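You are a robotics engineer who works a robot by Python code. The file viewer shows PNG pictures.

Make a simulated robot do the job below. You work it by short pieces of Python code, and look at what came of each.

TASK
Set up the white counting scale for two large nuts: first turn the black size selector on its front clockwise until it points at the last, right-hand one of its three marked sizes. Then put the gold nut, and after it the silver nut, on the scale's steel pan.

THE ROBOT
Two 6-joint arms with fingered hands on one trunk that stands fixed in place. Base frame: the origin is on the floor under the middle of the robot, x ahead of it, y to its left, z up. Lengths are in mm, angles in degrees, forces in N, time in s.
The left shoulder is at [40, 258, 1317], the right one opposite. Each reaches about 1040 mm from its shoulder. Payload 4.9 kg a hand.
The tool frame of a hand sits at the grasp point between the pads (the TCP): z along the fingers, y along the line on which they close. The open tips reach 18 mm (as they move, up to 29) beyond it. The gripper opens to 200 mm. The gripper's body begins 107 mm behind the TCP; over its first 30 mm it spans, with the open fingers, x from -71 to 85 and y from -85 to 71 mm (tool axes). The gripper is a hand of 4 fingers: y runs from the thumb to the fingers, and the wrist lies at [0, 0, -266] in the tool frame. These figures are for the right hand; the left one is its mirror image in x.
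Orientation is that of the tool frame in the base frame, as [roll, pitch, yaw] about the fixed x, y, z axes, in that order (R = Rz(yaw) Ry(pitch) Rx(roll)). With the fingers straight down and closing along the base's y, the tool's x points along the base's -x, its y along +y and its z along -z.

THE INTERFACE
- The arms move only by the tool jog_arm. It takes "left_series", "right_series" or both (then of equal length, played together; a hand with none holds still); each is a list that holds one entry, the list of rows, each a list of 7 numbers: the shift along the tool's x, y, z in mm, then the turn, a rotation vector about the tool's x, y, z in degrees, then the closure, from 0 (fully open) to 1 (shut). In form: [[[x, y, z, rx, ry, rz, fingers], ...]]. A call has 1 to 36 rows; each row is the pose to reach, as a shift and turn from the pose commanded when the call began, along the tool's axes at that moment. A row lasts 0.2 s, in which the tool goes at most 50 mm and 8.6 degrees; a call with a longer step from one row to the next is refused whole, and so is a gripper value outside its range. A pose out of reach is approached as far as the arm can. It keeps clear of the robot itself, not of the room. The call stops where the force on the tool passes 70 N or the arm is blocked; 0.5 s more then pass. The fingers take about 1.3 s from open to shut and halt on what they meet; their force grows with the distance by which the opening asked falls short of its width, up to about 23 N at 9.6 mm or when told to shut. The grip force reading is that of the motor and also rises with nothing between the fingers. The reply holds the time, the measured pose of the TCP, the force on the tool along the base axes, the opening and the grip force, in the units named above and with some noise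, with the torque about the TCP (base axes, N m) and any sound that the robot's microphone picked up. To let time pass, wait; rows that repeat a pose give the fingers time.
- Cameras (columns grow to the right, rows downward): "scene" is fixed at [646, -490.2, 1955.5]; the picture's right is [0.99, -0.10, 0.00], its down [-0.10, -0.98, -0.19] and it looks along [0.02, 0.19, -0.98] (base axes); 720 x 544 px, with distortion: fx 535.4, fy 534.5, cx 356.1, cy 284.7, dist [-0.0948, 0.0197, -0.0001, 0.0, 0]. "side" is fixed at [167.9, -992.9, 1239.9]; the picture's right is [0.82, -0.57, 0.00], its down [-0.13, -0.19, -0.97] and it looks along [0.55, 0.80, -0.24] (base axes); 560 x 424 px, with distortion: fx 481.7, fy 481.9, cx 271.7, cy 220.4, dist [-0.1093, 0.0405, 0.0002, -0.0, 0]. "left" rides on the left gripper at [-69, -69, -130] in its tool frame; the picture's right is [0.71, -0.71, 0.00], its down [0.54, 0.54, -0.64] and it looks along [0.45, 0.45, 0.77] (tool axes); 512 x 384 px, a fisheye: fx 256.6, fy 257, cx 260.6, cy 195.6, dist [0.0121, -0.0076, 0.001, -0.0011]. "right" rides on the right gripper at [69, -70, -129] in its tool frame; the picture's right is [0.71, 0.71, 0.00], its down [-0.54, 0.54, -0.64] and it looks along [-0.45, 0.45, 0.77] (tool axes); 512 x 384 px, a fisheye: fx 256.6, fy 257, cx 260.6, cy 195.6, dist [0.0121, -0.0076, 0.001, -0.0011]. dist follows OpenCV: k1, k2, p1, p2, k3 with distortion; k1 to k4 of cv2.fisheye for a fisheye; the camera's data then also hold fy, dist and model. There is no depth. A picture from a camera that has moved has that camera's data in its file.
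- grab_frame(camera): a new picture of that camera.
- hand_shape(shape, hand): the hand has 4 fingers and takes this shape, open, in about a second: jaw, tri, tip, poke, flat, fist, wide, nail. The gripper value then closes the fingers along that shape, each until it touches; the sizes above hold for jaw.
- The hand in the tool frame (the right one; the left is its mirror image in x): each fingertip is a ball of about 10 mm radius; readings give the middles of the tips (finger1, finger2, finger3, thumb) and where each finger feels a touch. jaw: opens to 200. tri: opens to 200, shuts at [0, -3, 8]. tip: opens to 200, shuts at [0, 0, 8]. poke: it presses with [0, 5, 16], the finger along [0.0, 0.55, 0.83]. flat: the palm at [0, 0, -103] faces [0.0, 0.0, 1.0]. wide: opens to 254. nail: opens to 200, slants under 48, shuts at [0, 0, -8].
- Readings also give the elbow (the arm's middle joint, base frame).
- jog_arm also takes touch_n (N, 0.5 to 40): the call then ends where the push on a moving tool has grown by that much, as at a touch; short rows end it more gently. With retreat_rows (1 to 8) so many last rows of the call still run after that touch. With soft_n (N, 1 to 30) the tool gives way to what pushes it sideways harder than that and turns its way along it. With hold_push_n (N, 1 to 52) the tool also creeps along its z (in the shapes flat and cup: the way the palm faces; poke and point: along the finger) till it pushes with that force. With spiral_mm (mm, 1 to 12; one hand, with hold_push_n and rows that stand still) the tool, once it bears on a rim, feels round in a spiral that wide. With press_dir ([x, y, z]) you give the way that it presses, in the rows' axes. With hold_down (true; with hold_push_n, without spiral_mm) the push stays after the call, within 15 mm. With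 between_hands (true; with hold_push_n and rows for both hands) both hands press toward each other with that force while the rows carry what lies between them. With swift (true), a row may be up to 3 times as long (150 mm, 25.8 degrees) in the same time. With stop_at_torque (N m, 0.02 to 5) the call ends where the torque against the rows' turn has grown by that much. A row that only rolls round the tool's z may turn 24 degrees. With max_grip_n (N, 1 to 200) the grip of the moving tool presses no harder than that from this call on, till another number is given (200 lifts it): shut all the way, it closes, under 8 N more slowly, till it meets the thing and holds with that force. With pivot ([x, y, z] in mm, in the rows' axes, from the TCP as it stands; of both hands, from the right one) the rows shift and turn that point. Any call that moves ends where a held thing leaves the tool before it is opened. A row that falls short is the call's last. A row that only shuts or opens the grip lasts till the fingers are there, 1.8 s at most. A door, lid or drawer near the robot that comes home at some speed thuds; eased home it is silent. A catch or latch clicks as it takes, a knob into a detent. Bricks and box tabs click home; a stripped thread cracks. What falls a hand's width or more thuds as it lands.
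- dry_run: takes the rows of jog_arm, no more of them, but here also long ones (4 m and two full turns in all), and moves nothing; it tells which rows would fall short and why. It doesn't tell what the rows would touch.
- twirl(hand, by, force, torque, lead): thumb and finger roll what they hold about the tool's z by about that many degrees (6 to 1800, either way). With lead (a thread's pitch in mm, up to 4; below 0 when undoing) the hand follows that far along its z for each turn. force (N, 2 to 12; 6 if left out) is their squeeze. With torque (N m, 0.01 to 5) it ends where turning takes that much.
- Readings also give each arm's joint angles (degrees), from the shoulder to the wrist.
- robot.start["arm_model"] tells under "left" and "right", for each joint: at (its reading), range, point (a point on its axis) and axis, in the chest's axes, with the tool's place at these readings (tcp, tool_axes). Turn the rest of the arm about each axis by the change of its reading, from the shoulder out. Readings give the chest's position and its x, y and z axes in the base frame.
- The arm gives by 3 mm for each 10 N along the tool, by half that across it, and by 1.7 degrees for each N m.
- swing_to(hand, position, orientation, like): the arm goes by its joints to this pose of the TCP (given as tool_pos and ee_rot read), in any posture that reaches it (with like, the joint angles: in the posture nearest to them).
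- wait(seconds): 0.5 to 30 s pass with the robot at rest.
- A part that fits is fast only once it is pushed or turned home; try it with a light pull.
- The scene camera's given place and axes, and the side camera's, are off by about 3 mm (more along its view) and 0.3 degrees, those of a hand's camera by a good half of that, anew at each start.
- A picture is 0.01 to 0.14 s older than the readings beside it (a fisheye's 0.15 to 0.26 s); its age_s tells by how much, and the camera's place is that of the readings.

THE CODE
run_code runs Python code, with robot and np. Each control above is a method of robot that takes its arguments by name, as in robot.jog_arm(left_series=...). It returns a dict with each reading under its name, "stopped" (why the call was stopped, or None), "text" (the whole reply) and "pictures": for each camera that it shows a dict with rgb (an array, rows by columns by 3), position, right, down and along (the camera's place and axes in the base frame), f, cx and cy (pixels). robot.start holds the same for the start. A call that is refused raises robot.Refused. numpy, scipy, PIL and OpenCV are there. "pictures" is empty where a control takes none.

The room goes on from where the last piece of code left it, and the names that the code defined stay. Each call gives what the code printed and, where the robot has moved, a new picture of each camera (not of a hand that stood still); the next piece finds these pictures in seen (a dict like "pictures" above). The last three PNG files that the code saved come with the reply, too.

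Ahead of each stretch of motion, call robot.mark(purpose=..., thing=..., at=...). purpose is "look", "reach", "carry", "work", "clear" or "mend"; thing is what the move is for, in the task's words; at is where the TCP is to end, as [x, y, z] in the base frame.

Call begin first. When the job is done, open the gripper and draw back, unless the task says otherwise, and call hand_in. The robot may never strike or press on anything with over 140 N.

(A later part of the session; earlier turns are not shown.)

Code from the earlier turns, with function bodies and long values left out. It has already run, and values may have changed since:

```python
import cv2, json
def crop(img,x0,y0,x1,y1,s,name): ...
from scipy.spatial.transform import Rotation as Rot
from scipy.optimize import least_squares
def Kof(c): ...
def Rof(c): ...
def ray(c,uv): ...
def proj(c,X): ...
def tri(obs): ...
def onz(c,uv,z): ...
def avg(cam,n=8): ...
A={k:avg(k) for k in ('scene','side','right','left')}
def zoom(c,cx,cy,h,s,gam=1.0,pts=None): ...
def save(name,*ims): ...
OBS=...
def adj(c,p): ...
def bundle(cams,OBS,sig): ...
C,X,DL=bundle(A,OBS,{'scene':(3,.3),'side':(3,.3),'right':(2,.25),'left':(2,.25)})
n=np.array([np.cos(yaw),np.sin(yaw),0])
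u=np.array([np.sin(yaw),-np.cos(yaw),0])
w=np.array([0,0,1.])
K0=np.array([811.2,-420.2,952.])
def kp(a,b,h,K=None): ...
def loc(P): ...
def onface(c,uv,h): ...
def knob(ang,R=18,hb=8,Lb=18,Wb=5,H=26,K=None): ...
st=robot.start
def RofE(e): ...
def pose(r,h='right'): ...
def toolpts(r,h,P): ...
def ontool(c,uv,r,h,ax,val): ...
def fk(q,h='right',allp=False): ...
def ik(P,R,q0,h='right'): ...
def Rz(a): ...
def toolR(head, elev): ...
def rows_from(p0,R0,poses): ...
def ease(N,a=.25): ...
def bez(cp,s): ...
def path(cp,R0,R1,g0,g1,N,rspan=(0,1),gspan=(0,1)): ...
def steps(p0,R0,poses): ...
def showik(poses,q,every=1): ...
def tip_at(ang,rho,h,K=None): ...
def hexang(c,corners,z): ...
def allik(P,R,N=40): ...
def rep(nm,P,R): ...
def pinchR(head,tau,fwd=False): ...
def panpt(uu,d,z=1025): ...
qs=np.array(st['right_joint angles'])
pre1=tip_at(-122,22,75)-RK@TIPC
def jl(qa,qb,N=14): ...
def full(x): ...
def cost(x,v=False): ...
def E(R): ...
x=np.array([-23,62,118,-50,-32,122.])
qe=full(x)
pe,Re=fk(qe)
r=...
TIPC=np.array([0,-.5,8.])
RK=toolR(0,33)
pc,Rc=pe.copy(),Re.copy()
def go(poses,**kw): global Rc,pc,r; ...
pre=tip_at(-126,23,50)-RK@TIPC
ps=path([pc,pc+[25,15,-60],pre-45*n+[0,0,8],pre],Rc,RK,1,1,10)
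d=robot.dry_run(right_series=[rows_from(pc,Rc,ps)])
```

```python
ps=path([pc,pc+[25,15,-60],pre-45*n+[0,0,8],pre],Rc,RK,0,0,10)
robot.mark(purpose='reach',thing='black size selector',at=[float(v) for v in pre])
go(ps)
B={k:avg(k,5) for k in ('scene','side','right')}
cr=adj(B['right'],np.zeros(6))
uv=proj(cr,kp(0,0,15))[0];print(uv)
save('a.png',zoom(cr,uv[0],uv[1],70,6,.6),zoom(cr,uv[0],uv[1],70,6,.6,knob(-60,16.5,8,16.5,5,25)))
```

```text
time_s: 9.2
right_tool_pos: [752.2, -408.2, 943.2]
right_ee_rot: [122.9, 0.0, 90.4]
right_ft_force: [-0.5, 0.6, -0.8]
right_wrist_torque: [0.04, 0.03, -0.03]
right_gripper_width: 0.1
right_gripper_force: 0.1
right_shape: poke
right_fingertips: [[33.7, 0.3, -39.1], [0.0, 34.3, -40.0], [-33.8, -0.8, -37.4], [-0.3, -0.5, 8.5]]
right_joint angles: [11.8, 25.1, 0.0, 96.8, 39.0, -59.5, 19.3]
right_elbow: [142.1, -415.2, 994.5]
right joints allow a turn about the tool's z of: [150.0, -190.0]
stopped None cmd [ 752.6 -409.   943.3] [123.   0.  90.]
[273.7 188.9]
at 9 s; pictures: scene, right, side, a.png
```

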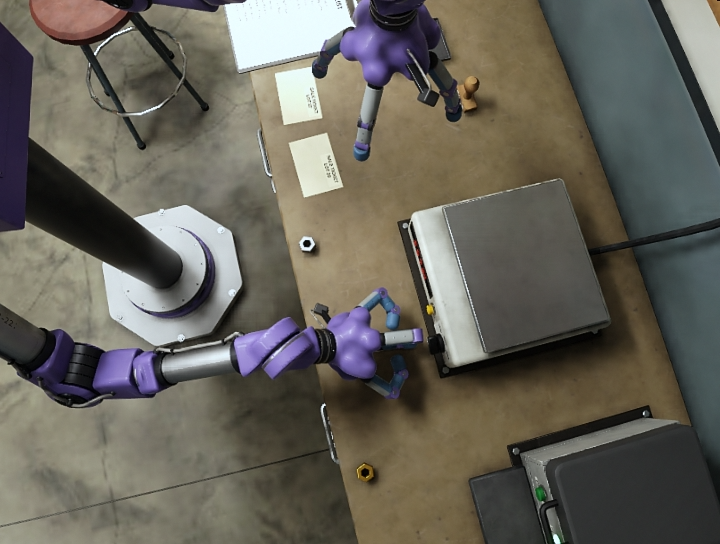

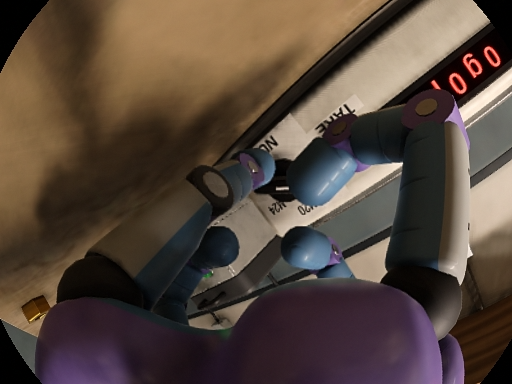

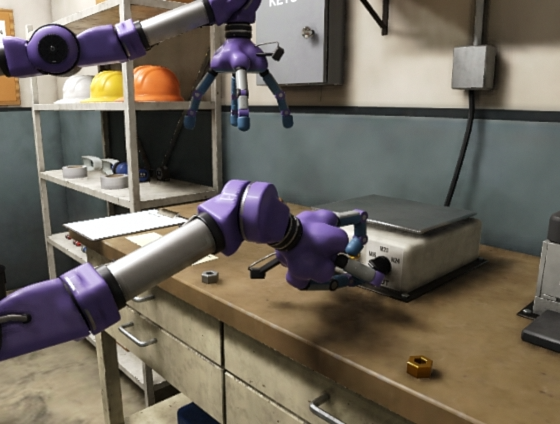

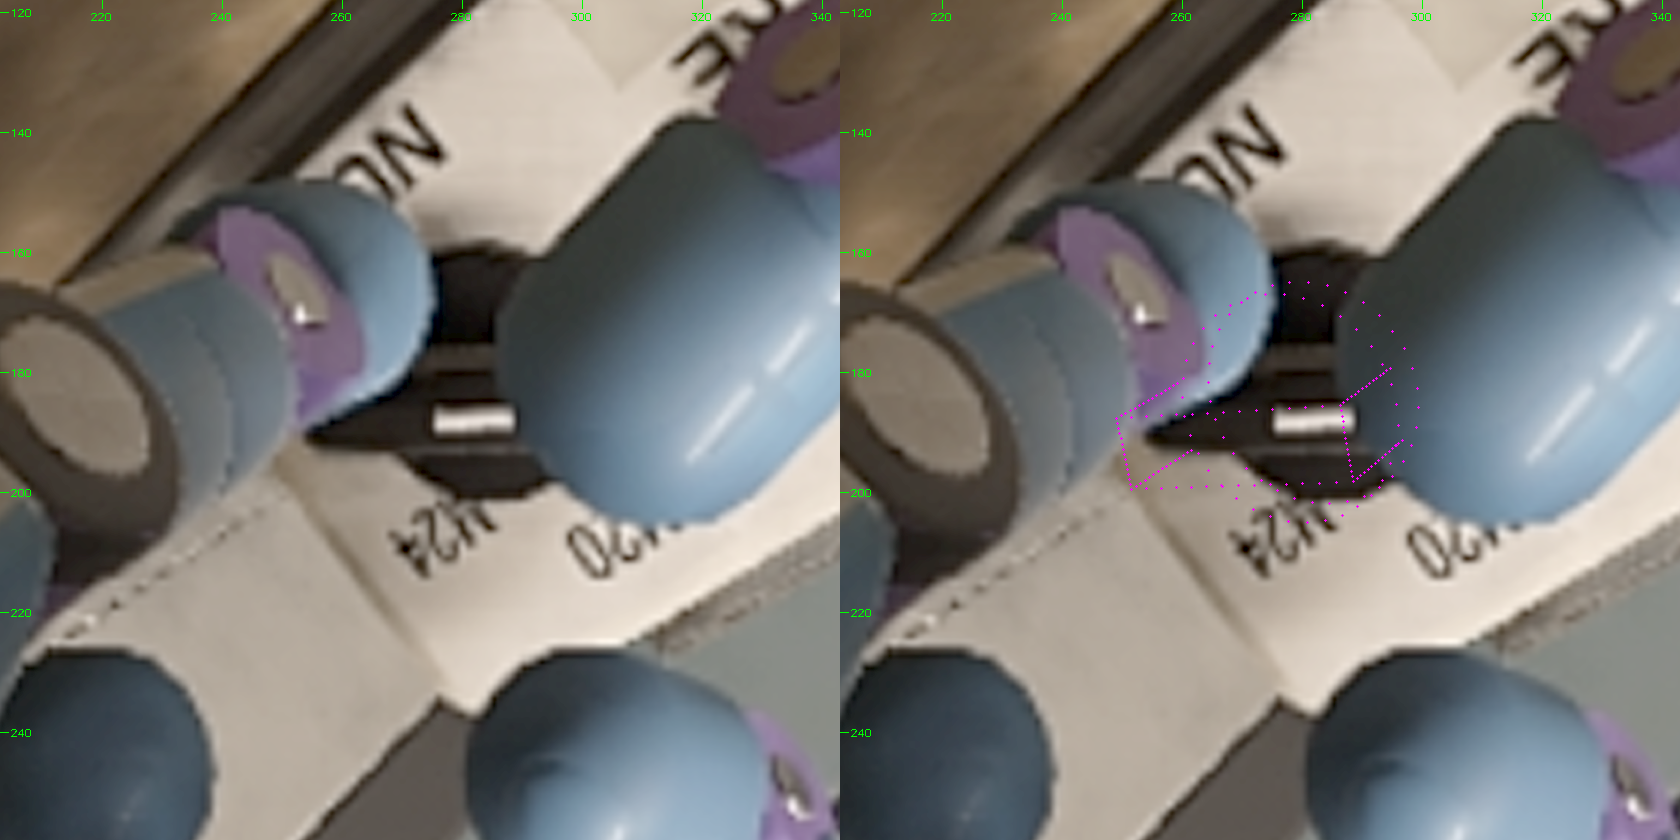

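```python
rB=r
def ballpts(c,Xc,rad=10,N=48):
    d=Xc-c['position'];D_=np.linalg.norm(d);d=d/D_
    a=np.cross(d,[0.3,0.1,1]);a/=np.linalg.norm(a);b=np.cross(d,a)
    rr=rad*np.sqrt(1-(rad/D_)**2);cc=Xc-d*rad**2/D_
    return np.array([cc+rr*(a*np.cos(t)+b*np.sin(t)) for t in np.linspace(0,2*np.pi,N,endpoint=False)])
def tipsov(c,r,h='right'): return np.vstack([ballpts(c,x) for x in toolpts(r,h,r[h+'_fingertips'])])
save('a.png',zoom(B['right'],275,205,85,6,.6,tipsov(B['right'],rB)))
cs=dict(C['side'],rgb=B['side']['rgb']);cc=dict(C['scene'],rgb=B['scene']['rgb'])
save('b.png',zoom(cs,368,255,45,10,.5,tipsov(cs,rB)),zoom(cc,410,340,45,10,.5,tipsov(cc,rB)))
save('c.png',zoom(A['right'],120,60,30,8,.6,tipsov(A['right'],st)),zoom(A['right'],405,60,30,8,.6,tipsov(A['right'],st)),zoom(A['right'],170,250,30,8,.6,tipsov(A['right'],st)),zoom(A['right'],350,250,30,8,.6,tipsov(A['right'],st)))
```

```text
at 9 s; pictures: a.png, b.png, c.png
```

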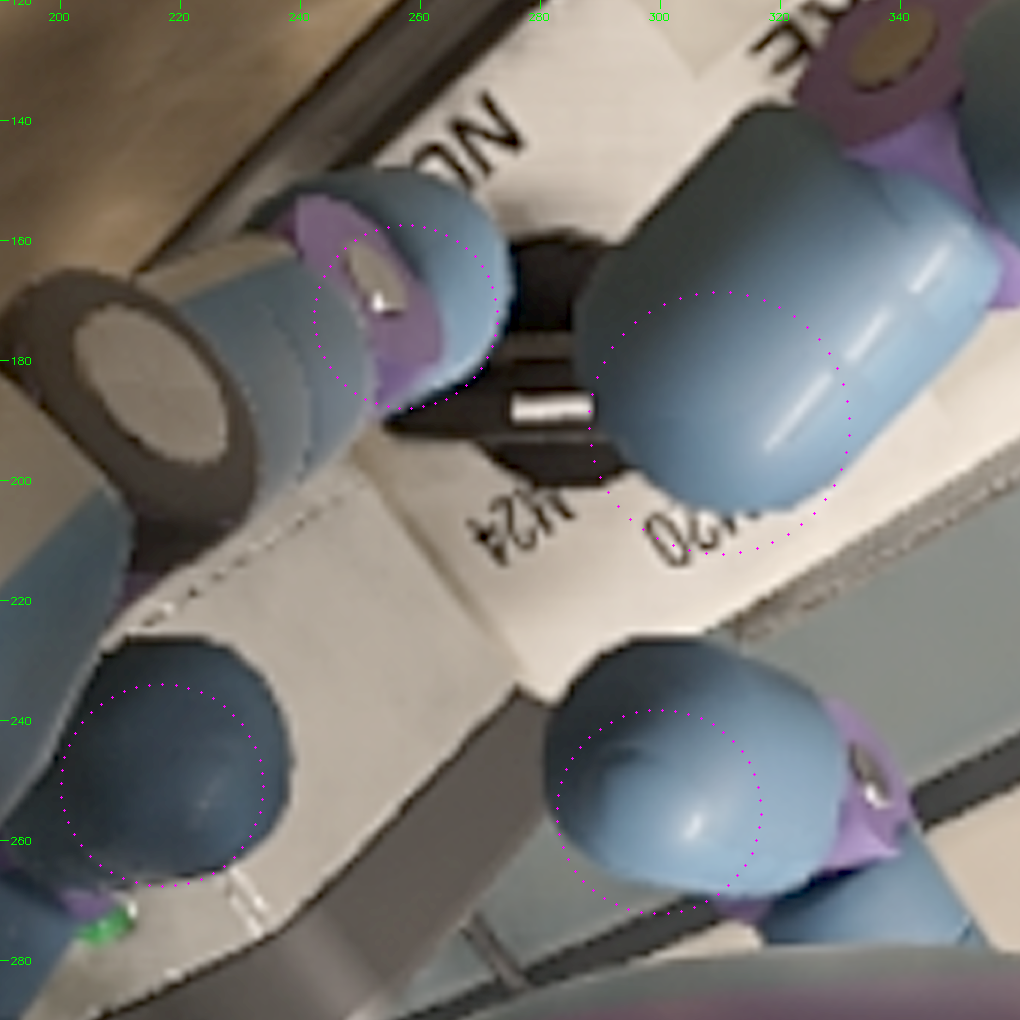

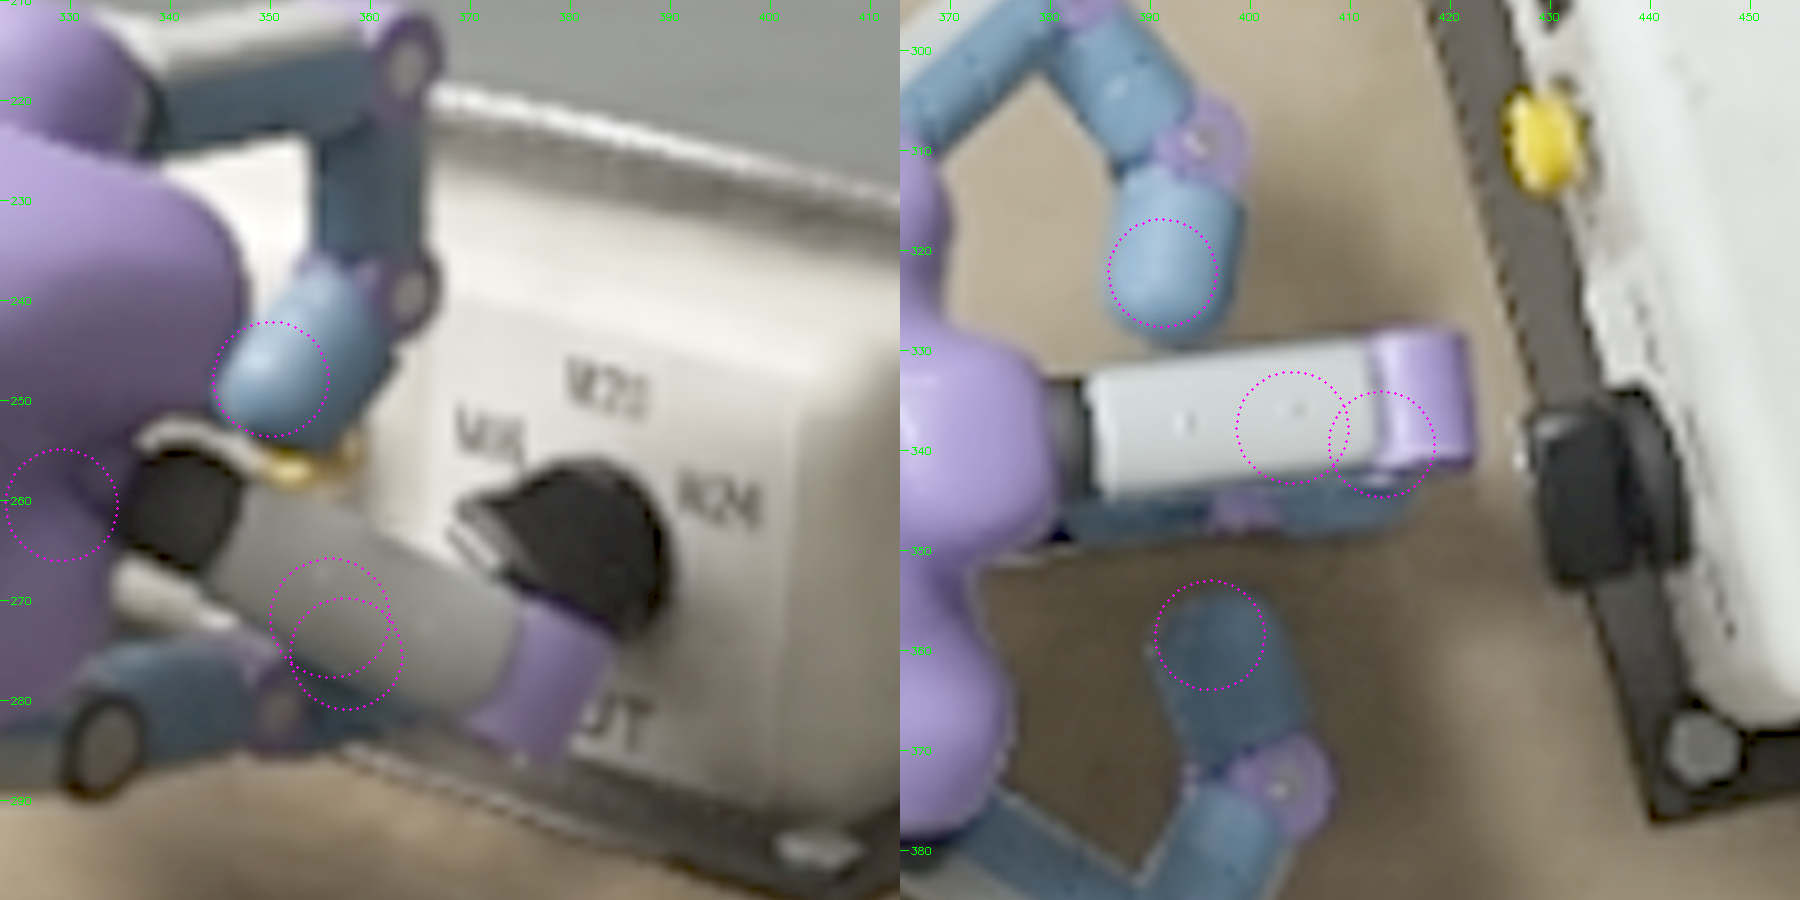

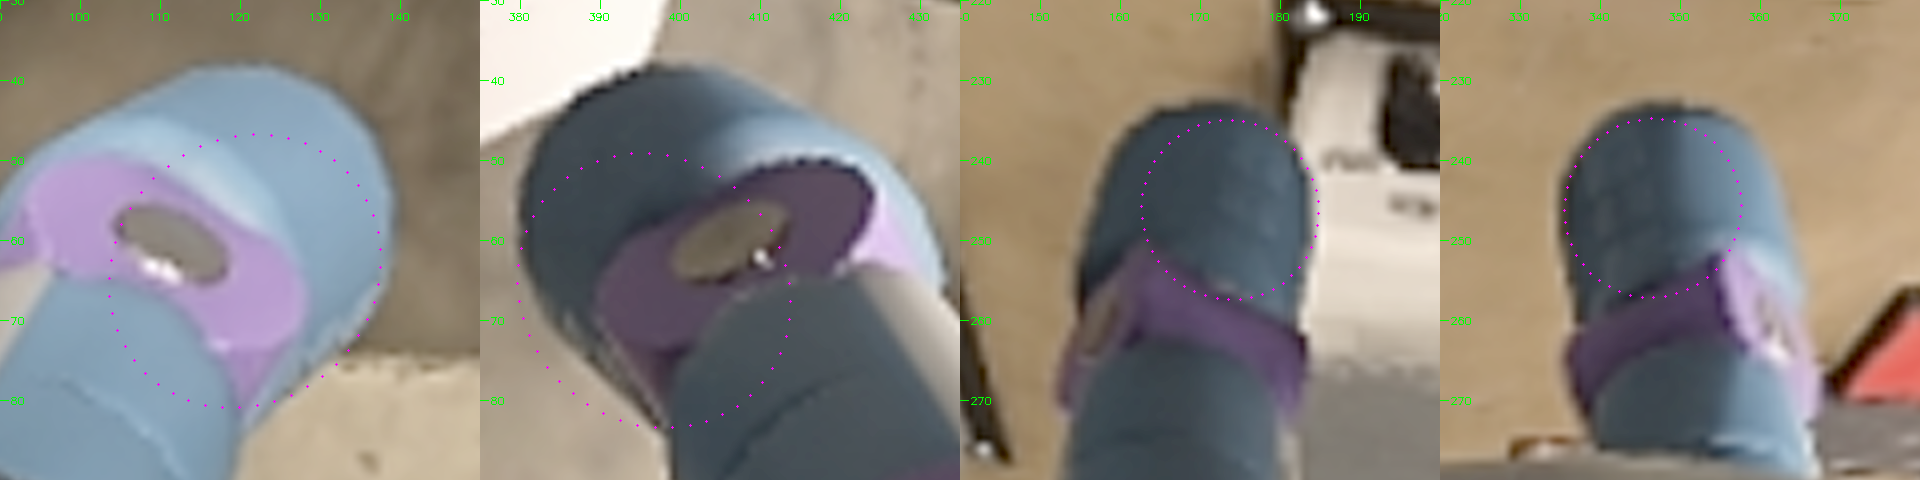

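```python
save('a.png',zoom(B['right'],38,308,25,12,.6),zoom(B['right'],278,228,25,12,.6),zoom(B['right'],478,55,34,9,.6)[:600])
save('b.png',zoom(A['side'],320,238,32,10,.6),zoom(A['right'],256,248,32,10,.6))
lov=lambda c:tipsov(c,st,'left')
save('c.png',zoom(C['scene'],385,110,80,6,.6,lov(C['scene'])),zoom(C['side'],240,110,60,8,.6,lov(C['side'])))
```

```text
at 9 s; pictures: a.png, b.png, c.png
```

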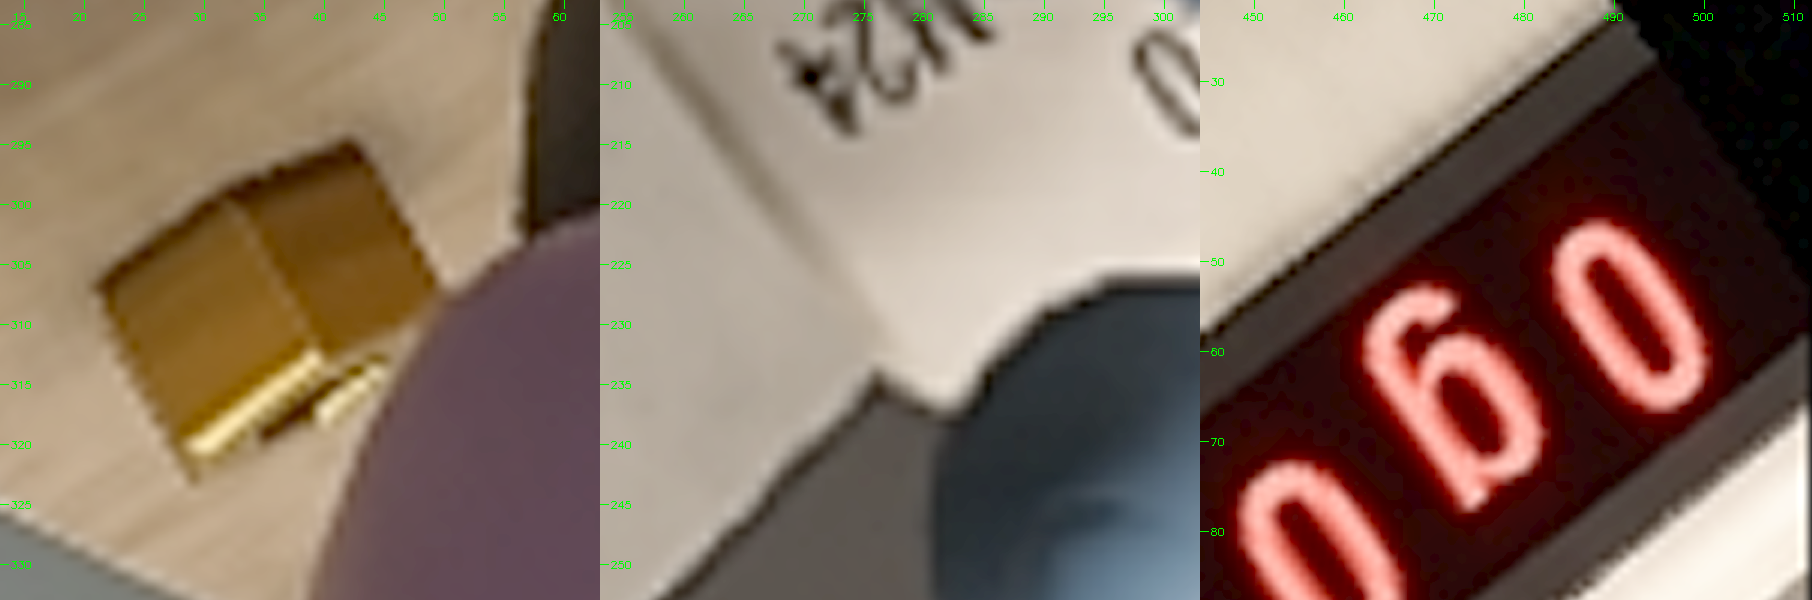

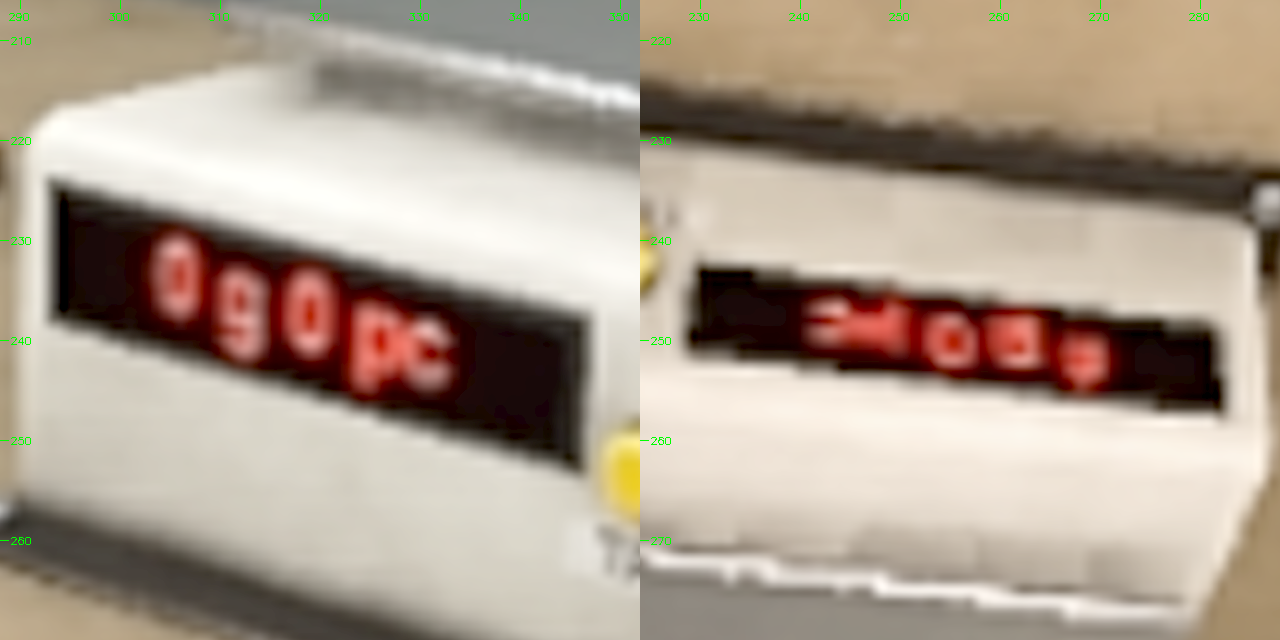

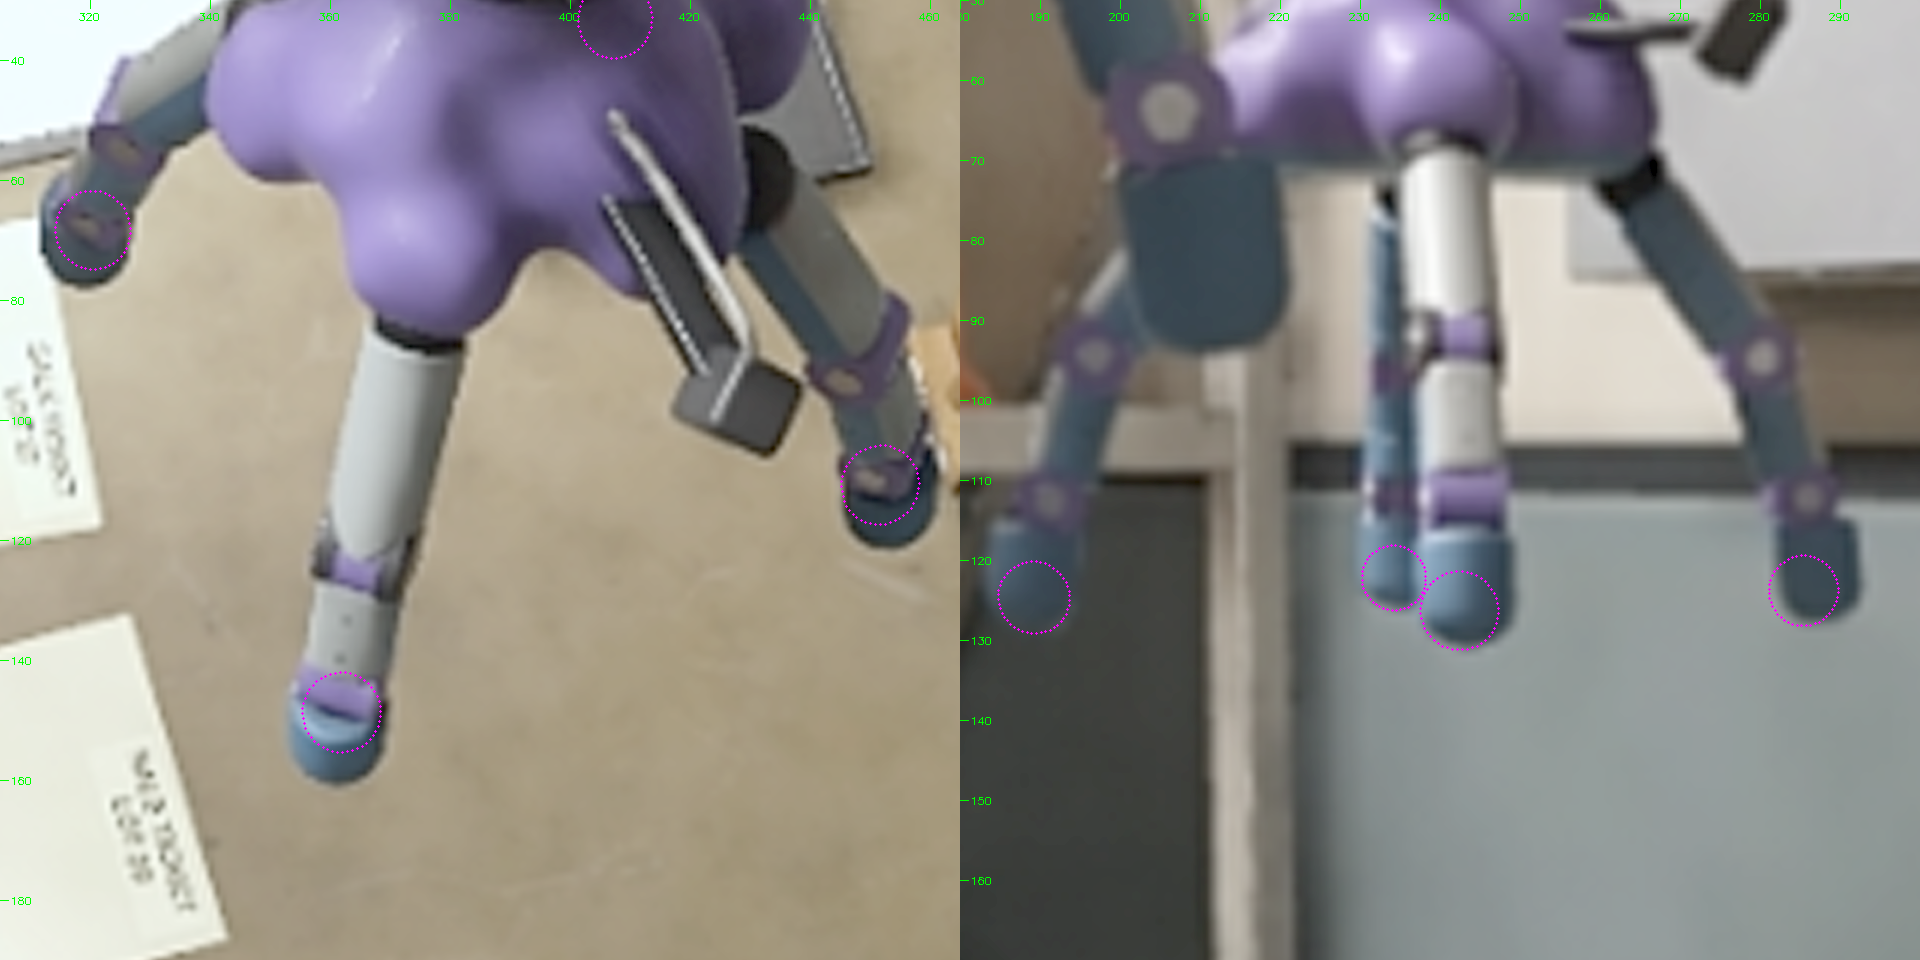

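```python
OB2={k:dict(v) for k,v in OBS.items()}
OB2['gold']['rightB']=(39,316.8)
OB2['M24']['rightB']=(277.3,207)
OB2['M20'].pop('right')
OB2['zero1']={'side':(305.7,233.5),'right':(268.3,251.7),'rightB':(491.8,56)}
OB2['stripe']={'side':(370.2,263.9),'scene':(427,339.5),'rightB':(282,187.8)}
ft=toolpts(rB,'right',rB['right_fingertips']);fl=toolpts(st,'left',st['left_fingertips'])
KN=[('rightB',ft[3],(258.3,166.8),1.5),('rightB',ft[0],(311,182),2.5),('rightB',ft[1],(301,248),2.5),('rightB',ft[2],(218.7,246.5),2),
    ('side',ft[1],(350.7,248.8),.8),('scene',ft[0],(392,323.3),.7),('scene',ft[2],(396.3,360.6),.7),
    ('scene',fl[3],(361.2,152.3),1.2),('scene',fl[0],(452.5,113),1.2),('scene',fl[2],(319.7,70.5),1.2),
    ('side',fl[3],(243.3,125.6),.8),('side',fl[0],(286.6,123.2),.8),('side',fl[2],(189.4,124.2),.8)]
def mount(c,d):
    Rm=Rof(c).T   # camera axes -> base
    return adj(c,np.r_[Rm@d[:3],Rm@d[3:]])
def cams_of(x):
    return {'scene':adj(A['scene'],x[0:6]),'side':adj(A['side'],x[6:12]),'left':mount(A['left'],x[12:18]),
            'right':adj(mount(A['right'],x[18:24]),x[24:30]),'rightB':mount(B['right'],x[18:24])}
SIG=np.r_[[3]*3,[.3]*3,[3]*3,[.3]*3,[2]*3,[.2]*3,[2]*3,[.2]*3,[.5]*3,[.08]*3]
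pn=list(OB2);cs0=cams_of(np.zeros(30))
X0=np.array([tri([(cs0[k],uv) for k,uv in OB2[m].items()])[0] for m in pn])
def f(x):
    cs=cams_of(x[:30]);XX=x[30:].reshape(-1,3);res=[]
    for j,m in enumerate(pn):
        for k,uv in OB2[m].items(): res+=list((proj(cs[k],XX[j])[0]-uv)/(0.8 if k=='rightB' else .5))
    for k,Pp,uv,s in KN: res+=list((proj(cs[k],Pp)[0]-uv)/s)
    return np.r_[res,x[:30]/SIG]
s=least_squares(f,np.r_[np.zeros(30),X0.ravel()],loss='soft_l1')
xc=s.x[:30];C2=cams_of(xc);X2=dict(zip(pn,s.x[30:].reshape(-1,3)))
print(np.round(xc.reshape(5,6),2).tolist())
for m in pn: print(m,X2[m],loc(X2[m]),[np.round(proj(C2[k],X2[m])[0]-uv,1).tolist() for k,uv in OB2[m].items()])
for k,Pp,uv,sg in KN: print(k,proj(C2[k],Pp)[0]-uv)
dK=np.mean([X2[k]-X[k] for k in ('M16','M24','tare','boltR')],0);print('shift',dK)
K1=K0+dK
pts=knob(-60,16.5,8,16.5,5,25,K1)
save('a.png',zoom(C2['rightB'],278,183,36,8,.5,pts),zoom(C2['side'],382,265,18,16,.45,pts),zoom(C2['scene'],436,344,18,16,.45,pts))
```

```text
[[-0.19, 1.87, 0.28, -0.09, 0.24, 0.18], [-0.25, 3.15, 1.05, -0.29, -0.14, -0.01], [-0.1, 1.03, 0.91, -0.1, -0.04, 0.03], [-0.95, 3.14, -0.29, -0.12, 0.11, 0.03], [0.02, 0.18, 0.04, 0.02, -0.01, 0.07]]
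gold [ 642.5 -642.8  917.8] [195.9 -34.2 199. ] [[-0.1, -0.2], [-0.0, 0.2], [-0.2, 0.3], [-0.6, -0.4]]
silver [ 571.7 -190.8  917.4] [-261.6  -34.6  203.9] [[0.1, 0.0], [-0.1, 0.2], [0.1, 0.2], [-0.0, 0.1]]
boltL [ 774.1 -169.8  907.6] [-253.1  -44.4    0.6] [[0.0, -0.0], [-0.0, -0.1], [-0.1, -0.1]]
boltR [ 817.2 -468.8  908.9] [ 48.9 -43.1   1.1] [[-0.1, 0.2], [-0.0, -0.0], [-0.2, 0.4]]
plateL [ 759.3 -160.1  903.9] [-264.9  -48.1   13.8] [[-0.4, -0.1], [0.4, 0.2], [0.1, -0.1]]
plateR [ 806.7 -483.4  903.8] [ 61.9 -48.2  13.5] [[-0.0, -0.1], [0.1, 0.1], [0.2, -0.2]]
panFL [ 834.2 -174.1 1015.1] [-240.2   63.1  -58.3] [[-0.4, -0.0], [0.2, 0.2]]
panFR [ 874.1 -448.  1014.1] [ 36.6  62.1 -58.2] [[0.0, -0.0], [-0.0, -0.0]]
panBR [1109.9 -415.1 1013.6] [  38.1   61.6 -296.3] [[0.5, -0.0], [-0.2, -0.2]]
panBL [1067.9 -144.2 1016.6] [-236.1   64.6 -293.8] [[0.3, 0.0], [-0.1, -0.1]]
M20 [ 809.7 -421.7  984.5] [ 1.2 32.5  1.7] [[1.1, -0.0], [-0.5, -0.4]]
M16 [ 807.7 -392.9  968.4] [-27.5  16.4  -0.4] [[-0.1, 0.0], [0.1, 0.1], [0.0, 0.1]]
M24 [ 815.1 -442.2  968.4] [22.3 16.4 -0.6] [[-0.2, -0.2], [-0.1, 0.1], [0.2, -0.3], [-1.4, 0.0]]
tare [ 791.8 -355.7  962.3] [-66.6  10.3   9.9] [[0.1, -0.3], [0.2, 0.2], [0.5, -0.5]]
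zero1 [ 781.1 -227.2  973.4] [-195.3   21.4    1.9] [[0.1, 0.1], [0.2, -0.1], [-0.0, 0.1]]
stripe [ 782.6 -412.8  958.2] [-11.4   6.2  27.2] [[-0.2, 0.2], [0.1, 1.2], [0.6, -0.0]]
rightB [0.2 0.7]
rightB [0.2 1.1]
rightB [-0.1  1.3]
rightB [-0.6 -1.4]
side [0.2 0.1]
scene [-0.7  0.2]
scene [-0.2 -0.9]
scene [ 0.7 -2. ]
scene [-0.9 -0.6]
scene [ 0.8 -0.6]
side [-0.2  0.7]
side [-0.4  0.6]
side [0.3 0.2]
shift [-0.   2.3  1.5]
at 9 s; pictures: a.png
```

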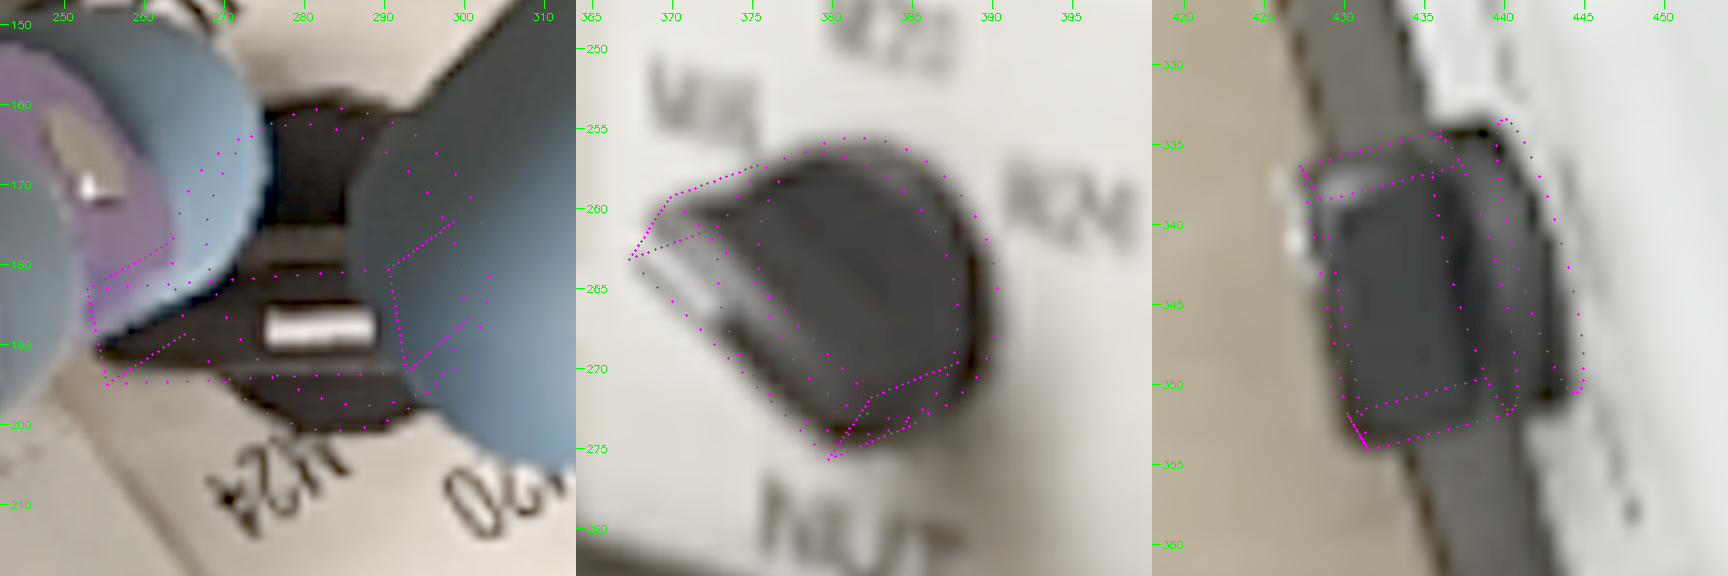

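```python
TIPC=np.array([-.3,-.5,8.5])
offs=pc-pose(rB)[0]
def kpose(ang,rho,h): return (tip_at(ang,rho,h,K1)-RK@TIPC+offs,RK,0)
ps=[kpose(-126,23,h) for h in (46,41,36,31,26.5,23.5)]+[kpose(-123,22,22),kpose(-116,20.8,21.5)]
ps+=[kpose(a,20,21.5) for a in (-107,-96,-84,-72,-60,-48,-36,-24,-13,-4,3,7,9)]
print(steps(pc,Rc,ps))
robot.mark(purpose='work',thing='black size selector',at=[float(v) for v in ps[-1][0]])
go(ps,touch_n=18)
def cur(k,N=4):
    c=avg(k,N)
    return adj(c,xc[0:6]) if k=='scene' else adj(c,xc[6:12]) if k=='side' else mount(c,xc[18:24])
def knobview(ang):
    cr,cs,cc=cur('right'),cur('side'),cur('scene');uv=proj(cr,kp(0,0,15,K1))[0];pts=knob(ang,16.5,8,16.5,5,25,K1)
    save('a.png',zoom(cr,uv[0],uv[1],48,6,.5),zoom(cs,382,265,24,12,.45),zoom(cc,436,344,24,12,.45))
    save('b.png',zoom(cr,uv[0],uv[1],48,6,.5,pts),zoom(cs,382,265,24,12,.45,pts),zoom(cc,436,344,24,12,.45,pts))
knobview(60)
t=toolpts(r,'right',r['right_fingertips'])[3]-K1;print('tip',t@u,t@w,-t@n)
```

```text
(np.float64(5.000000000000104), np.float64(9.963730332571185e-15))
time_s: 13.9
right_tool_pos: [783.9, -424.6, 979.2]
right_ee_rot: [122.8, 0.0, 90.3]
right_ft_force: [0.0, -0.2, 0.3]
right_wrist_torque: [0.02, 0.04, -0.02]
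right_gripper_width: 0.1
right_gripper_force: 0.0
right_shape: poke
right_fingertips: [[33.7, 0.3, -39.1], [0.0, 34.3, -40.0], [-33.8, -0.8, -37.4], [-0.3, -0.5, 8.5]]
right_touch: [-, -, -, [-5.2, -8.7, 11.1]]
right_joint angles: [18.5, 25.7, 0.0, 92.7, 42.2, -63.0, 18.2]
right_elbow: [177.3, -419.0, 1006.6]
right joints allow a turn about the tool's z of: [150.0, -190.0]
heard: click
stopped None cmd [ 783.9 -424.6  978.4] [123.   0.  90.]
tip 3.964666840938458 20.62861530746318 21.181429081216628
at 14 s; pictures: scene, right, side, a.png, b.png
```

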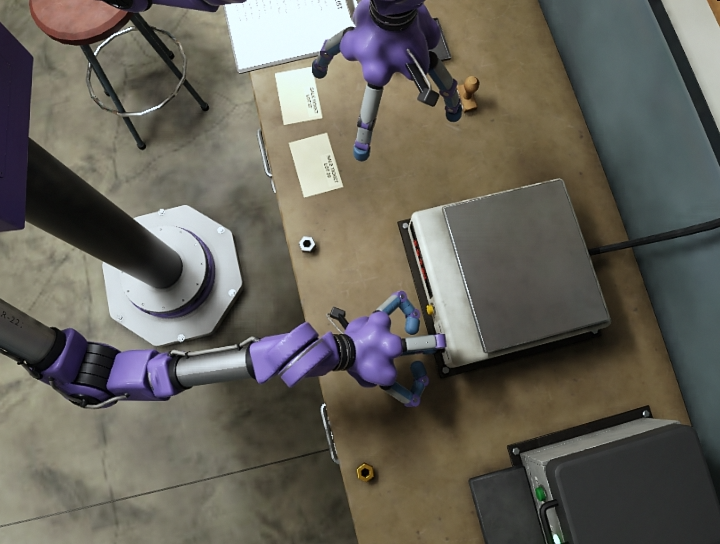

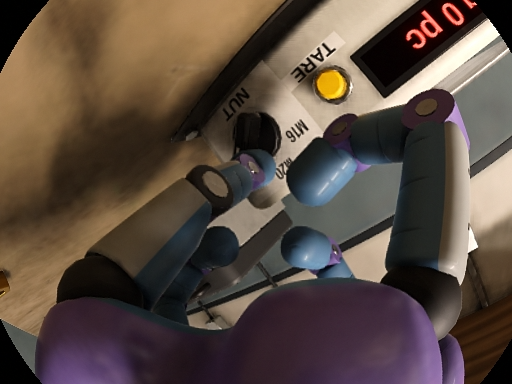

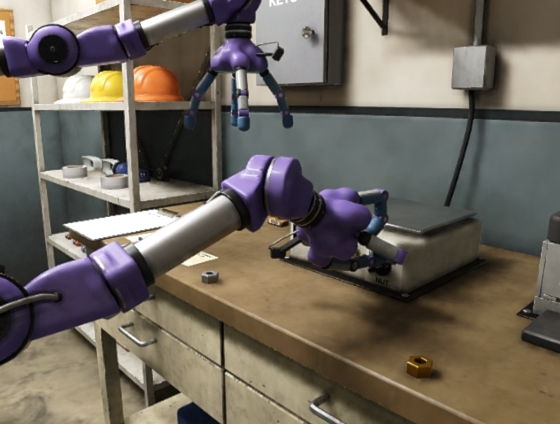

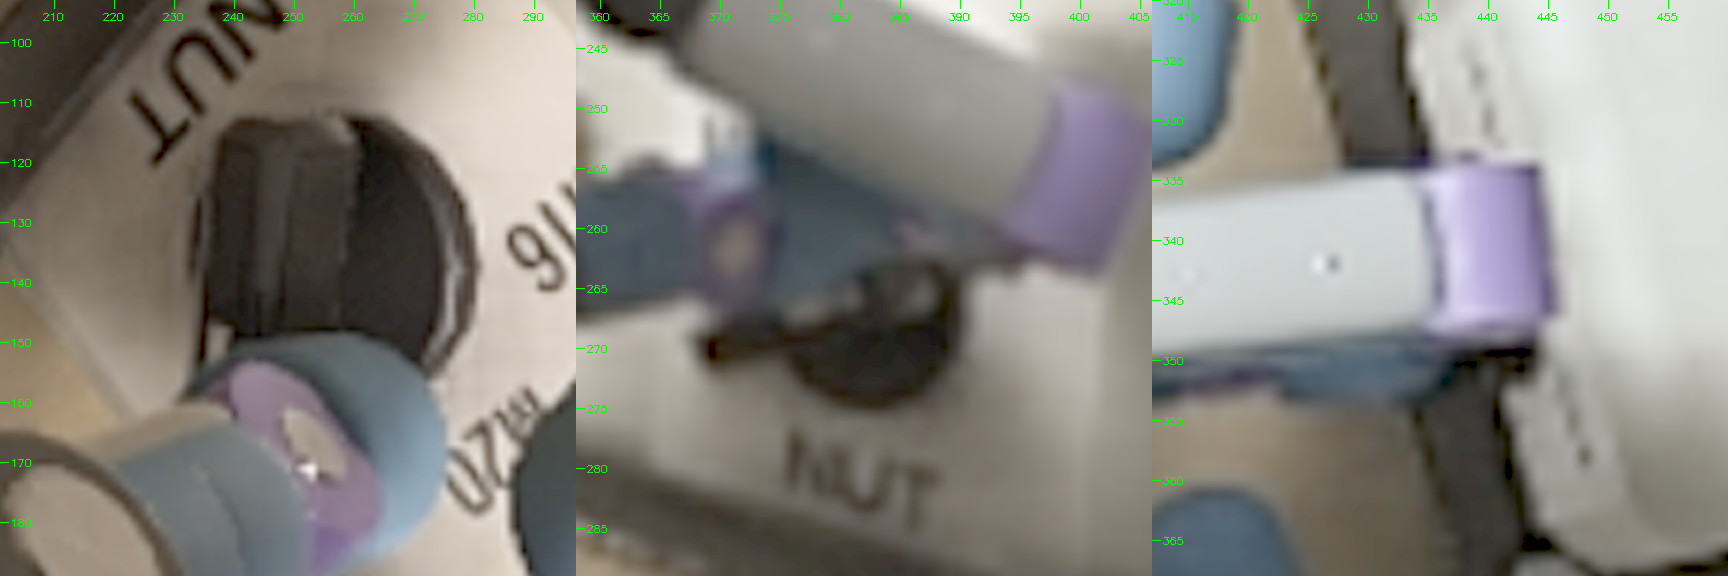

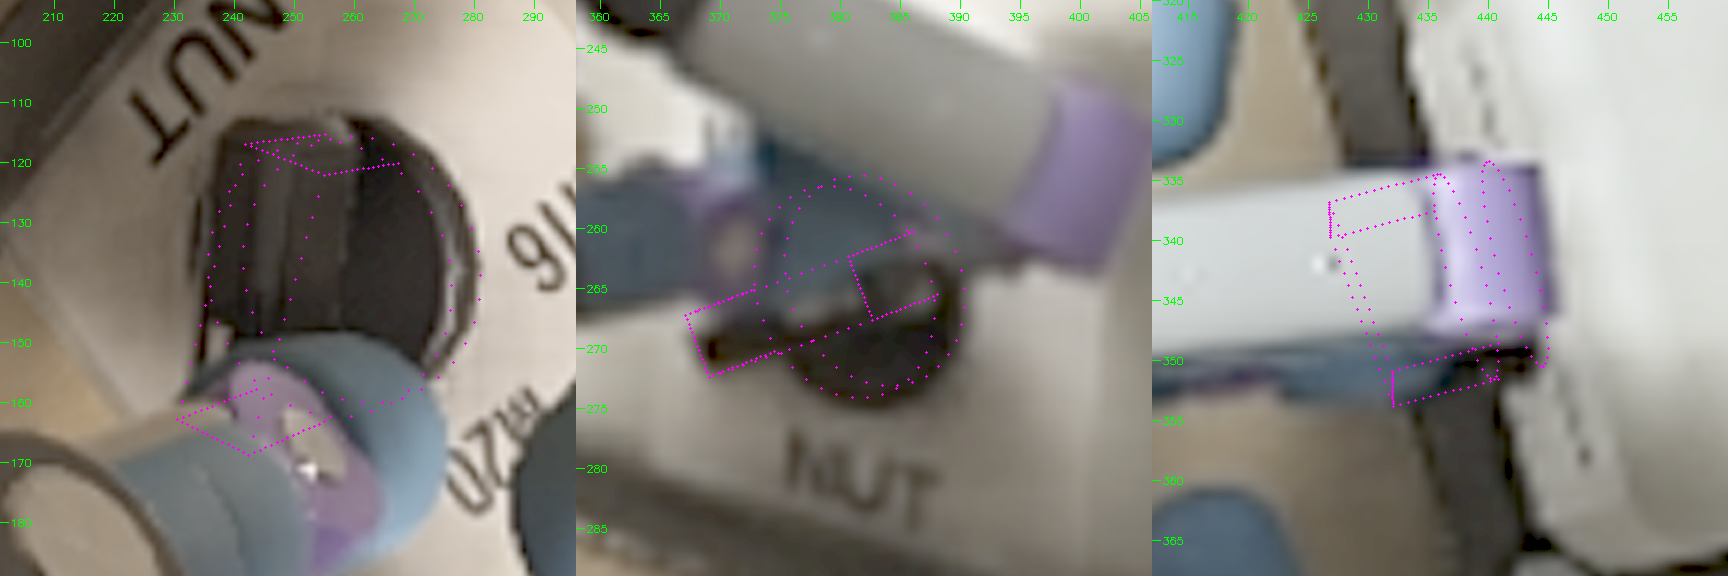

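```python
cr=cur('right',8)
def rect(c,h,K=None,half=45,s=8,gam=.45):
    K=K1 if K is None else K
    g=np.arange(-half*s,half*s)/s;aa,bb=np.meshgrid(g,-g)
    Pp=K+aa.reshape(-1,1)*u+bb.reshape(-1,1)*w-h*n
    uv=proj(c,Pp).astype(np.float32).reshape(len(g),len(g),2)
    o=cv2.remap(c['rgb'],uv[...,0],uv[...,1],cv2.INTER_CUBIC);o=(255*(o/255.)**gam).astype(np.uint8)
    m=half*s
    for a in (-60,0,60):
        for t in range(-20*s,40*s,8):
            cv2.circle(o,(int(m+t*np.sin(np.radians(a))),int(m-t*np.cos(np.radians(a)))),1,(255,0,255),-1)
    return o
save('a.png',rect(cr,0),rect(cr,25))
save('b.png',rect(C2['rightB'],0),rect(C2['rightB'],26))
```

```text
at 14 s; pictures: a.png, b.png
```

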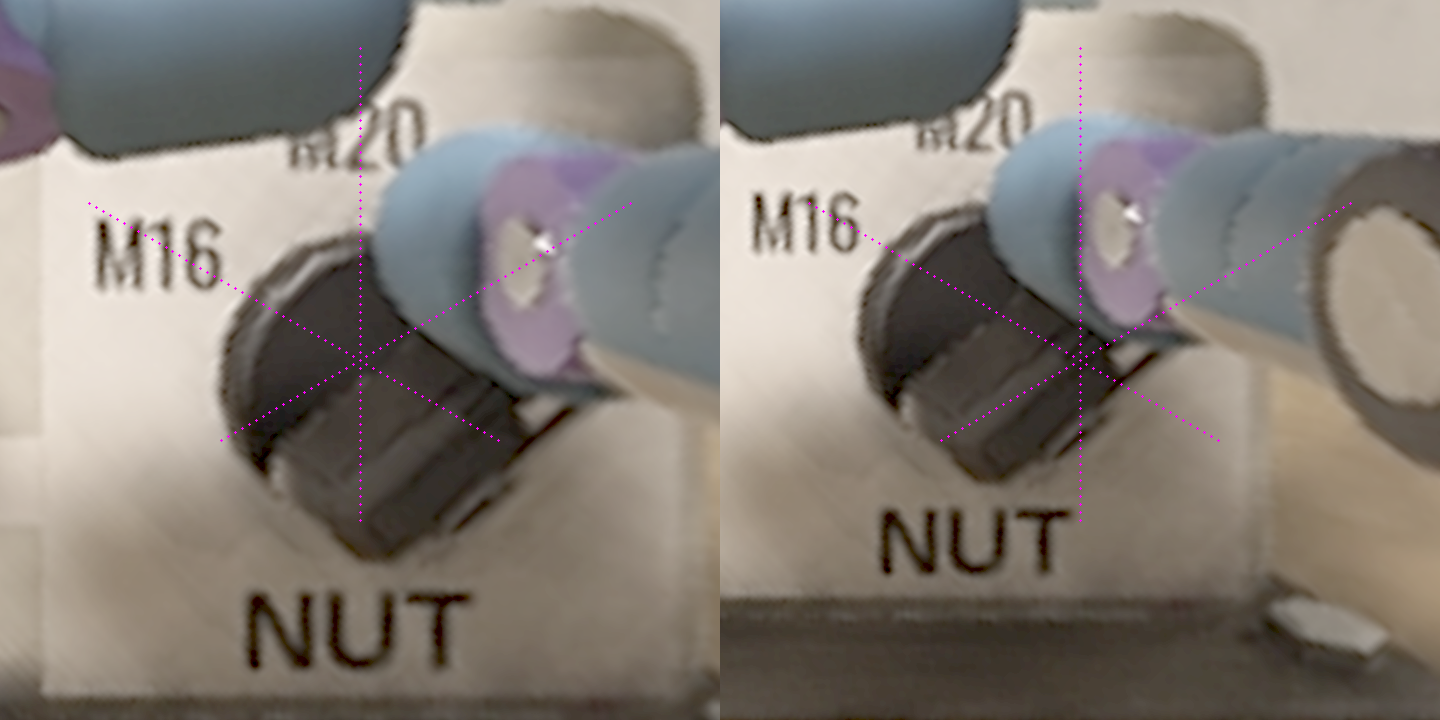

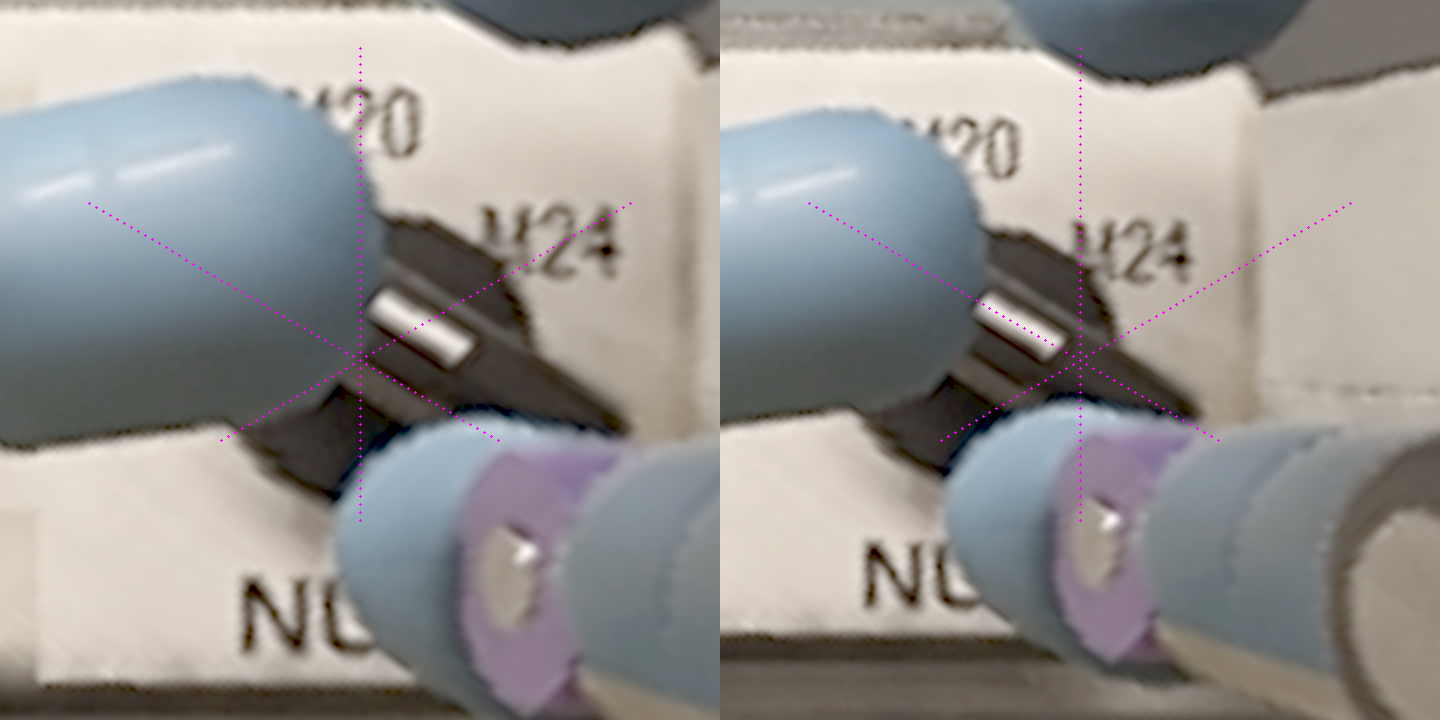

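```python
dv=3.1*u-2.3*w
ps=[(pc+dv*k,Rc,0) for k in (.35,.7,1.)]
robot.mark(purpose='work',thing='black size selector',at=[float(v) for v in ps[-1][0]])
go(ps,touch_n=6)
cr=cur('right',8)
save('a.png',rect(cr,0),rect(cr,26))
t=toolpts(r,'right',r['right_fingertips'])[3]-K1;print('tip',t@u,t@w,-t@n)
```

```text
time_s: 15.2
right_tool_pos: [783.9, -426.0, 975.9]
right_ee_rot: [122.8, 0.0, 90.3]
right_ft_force: [-0.1, 2.0, 1.7]
right_wrist_torque: [0.01, 0.0, 0.02]
right_gripper_width: 0.1
right_gripper_force: 0.1
right_shape: poke
right_fingertips: [[33.7, 0.3, -39.1], [0.0, 34.3, -40.0], [-33.8, -0.8, -37.4], [0.2, 2.5, 6.8]]
right_touch: [-, -, -, [-5.3, -7.3, 11.9]]
right_joint angles: [18.5, 25.9, 0.0, 92.2, 42.4, -62.4, 17.7]
right_elbow: [176.6, -421.4, 1010.7]
right joints allow a turn about the tool's z of: [150.0, -190.0]
stopped None cmd [ 784.3 -427.7  976.1] [123.   0.  90.]
tip 4.882169302273616 20.771219075430736 21.119688836540522
at 15 s; pictures: scene, side, a.png
```

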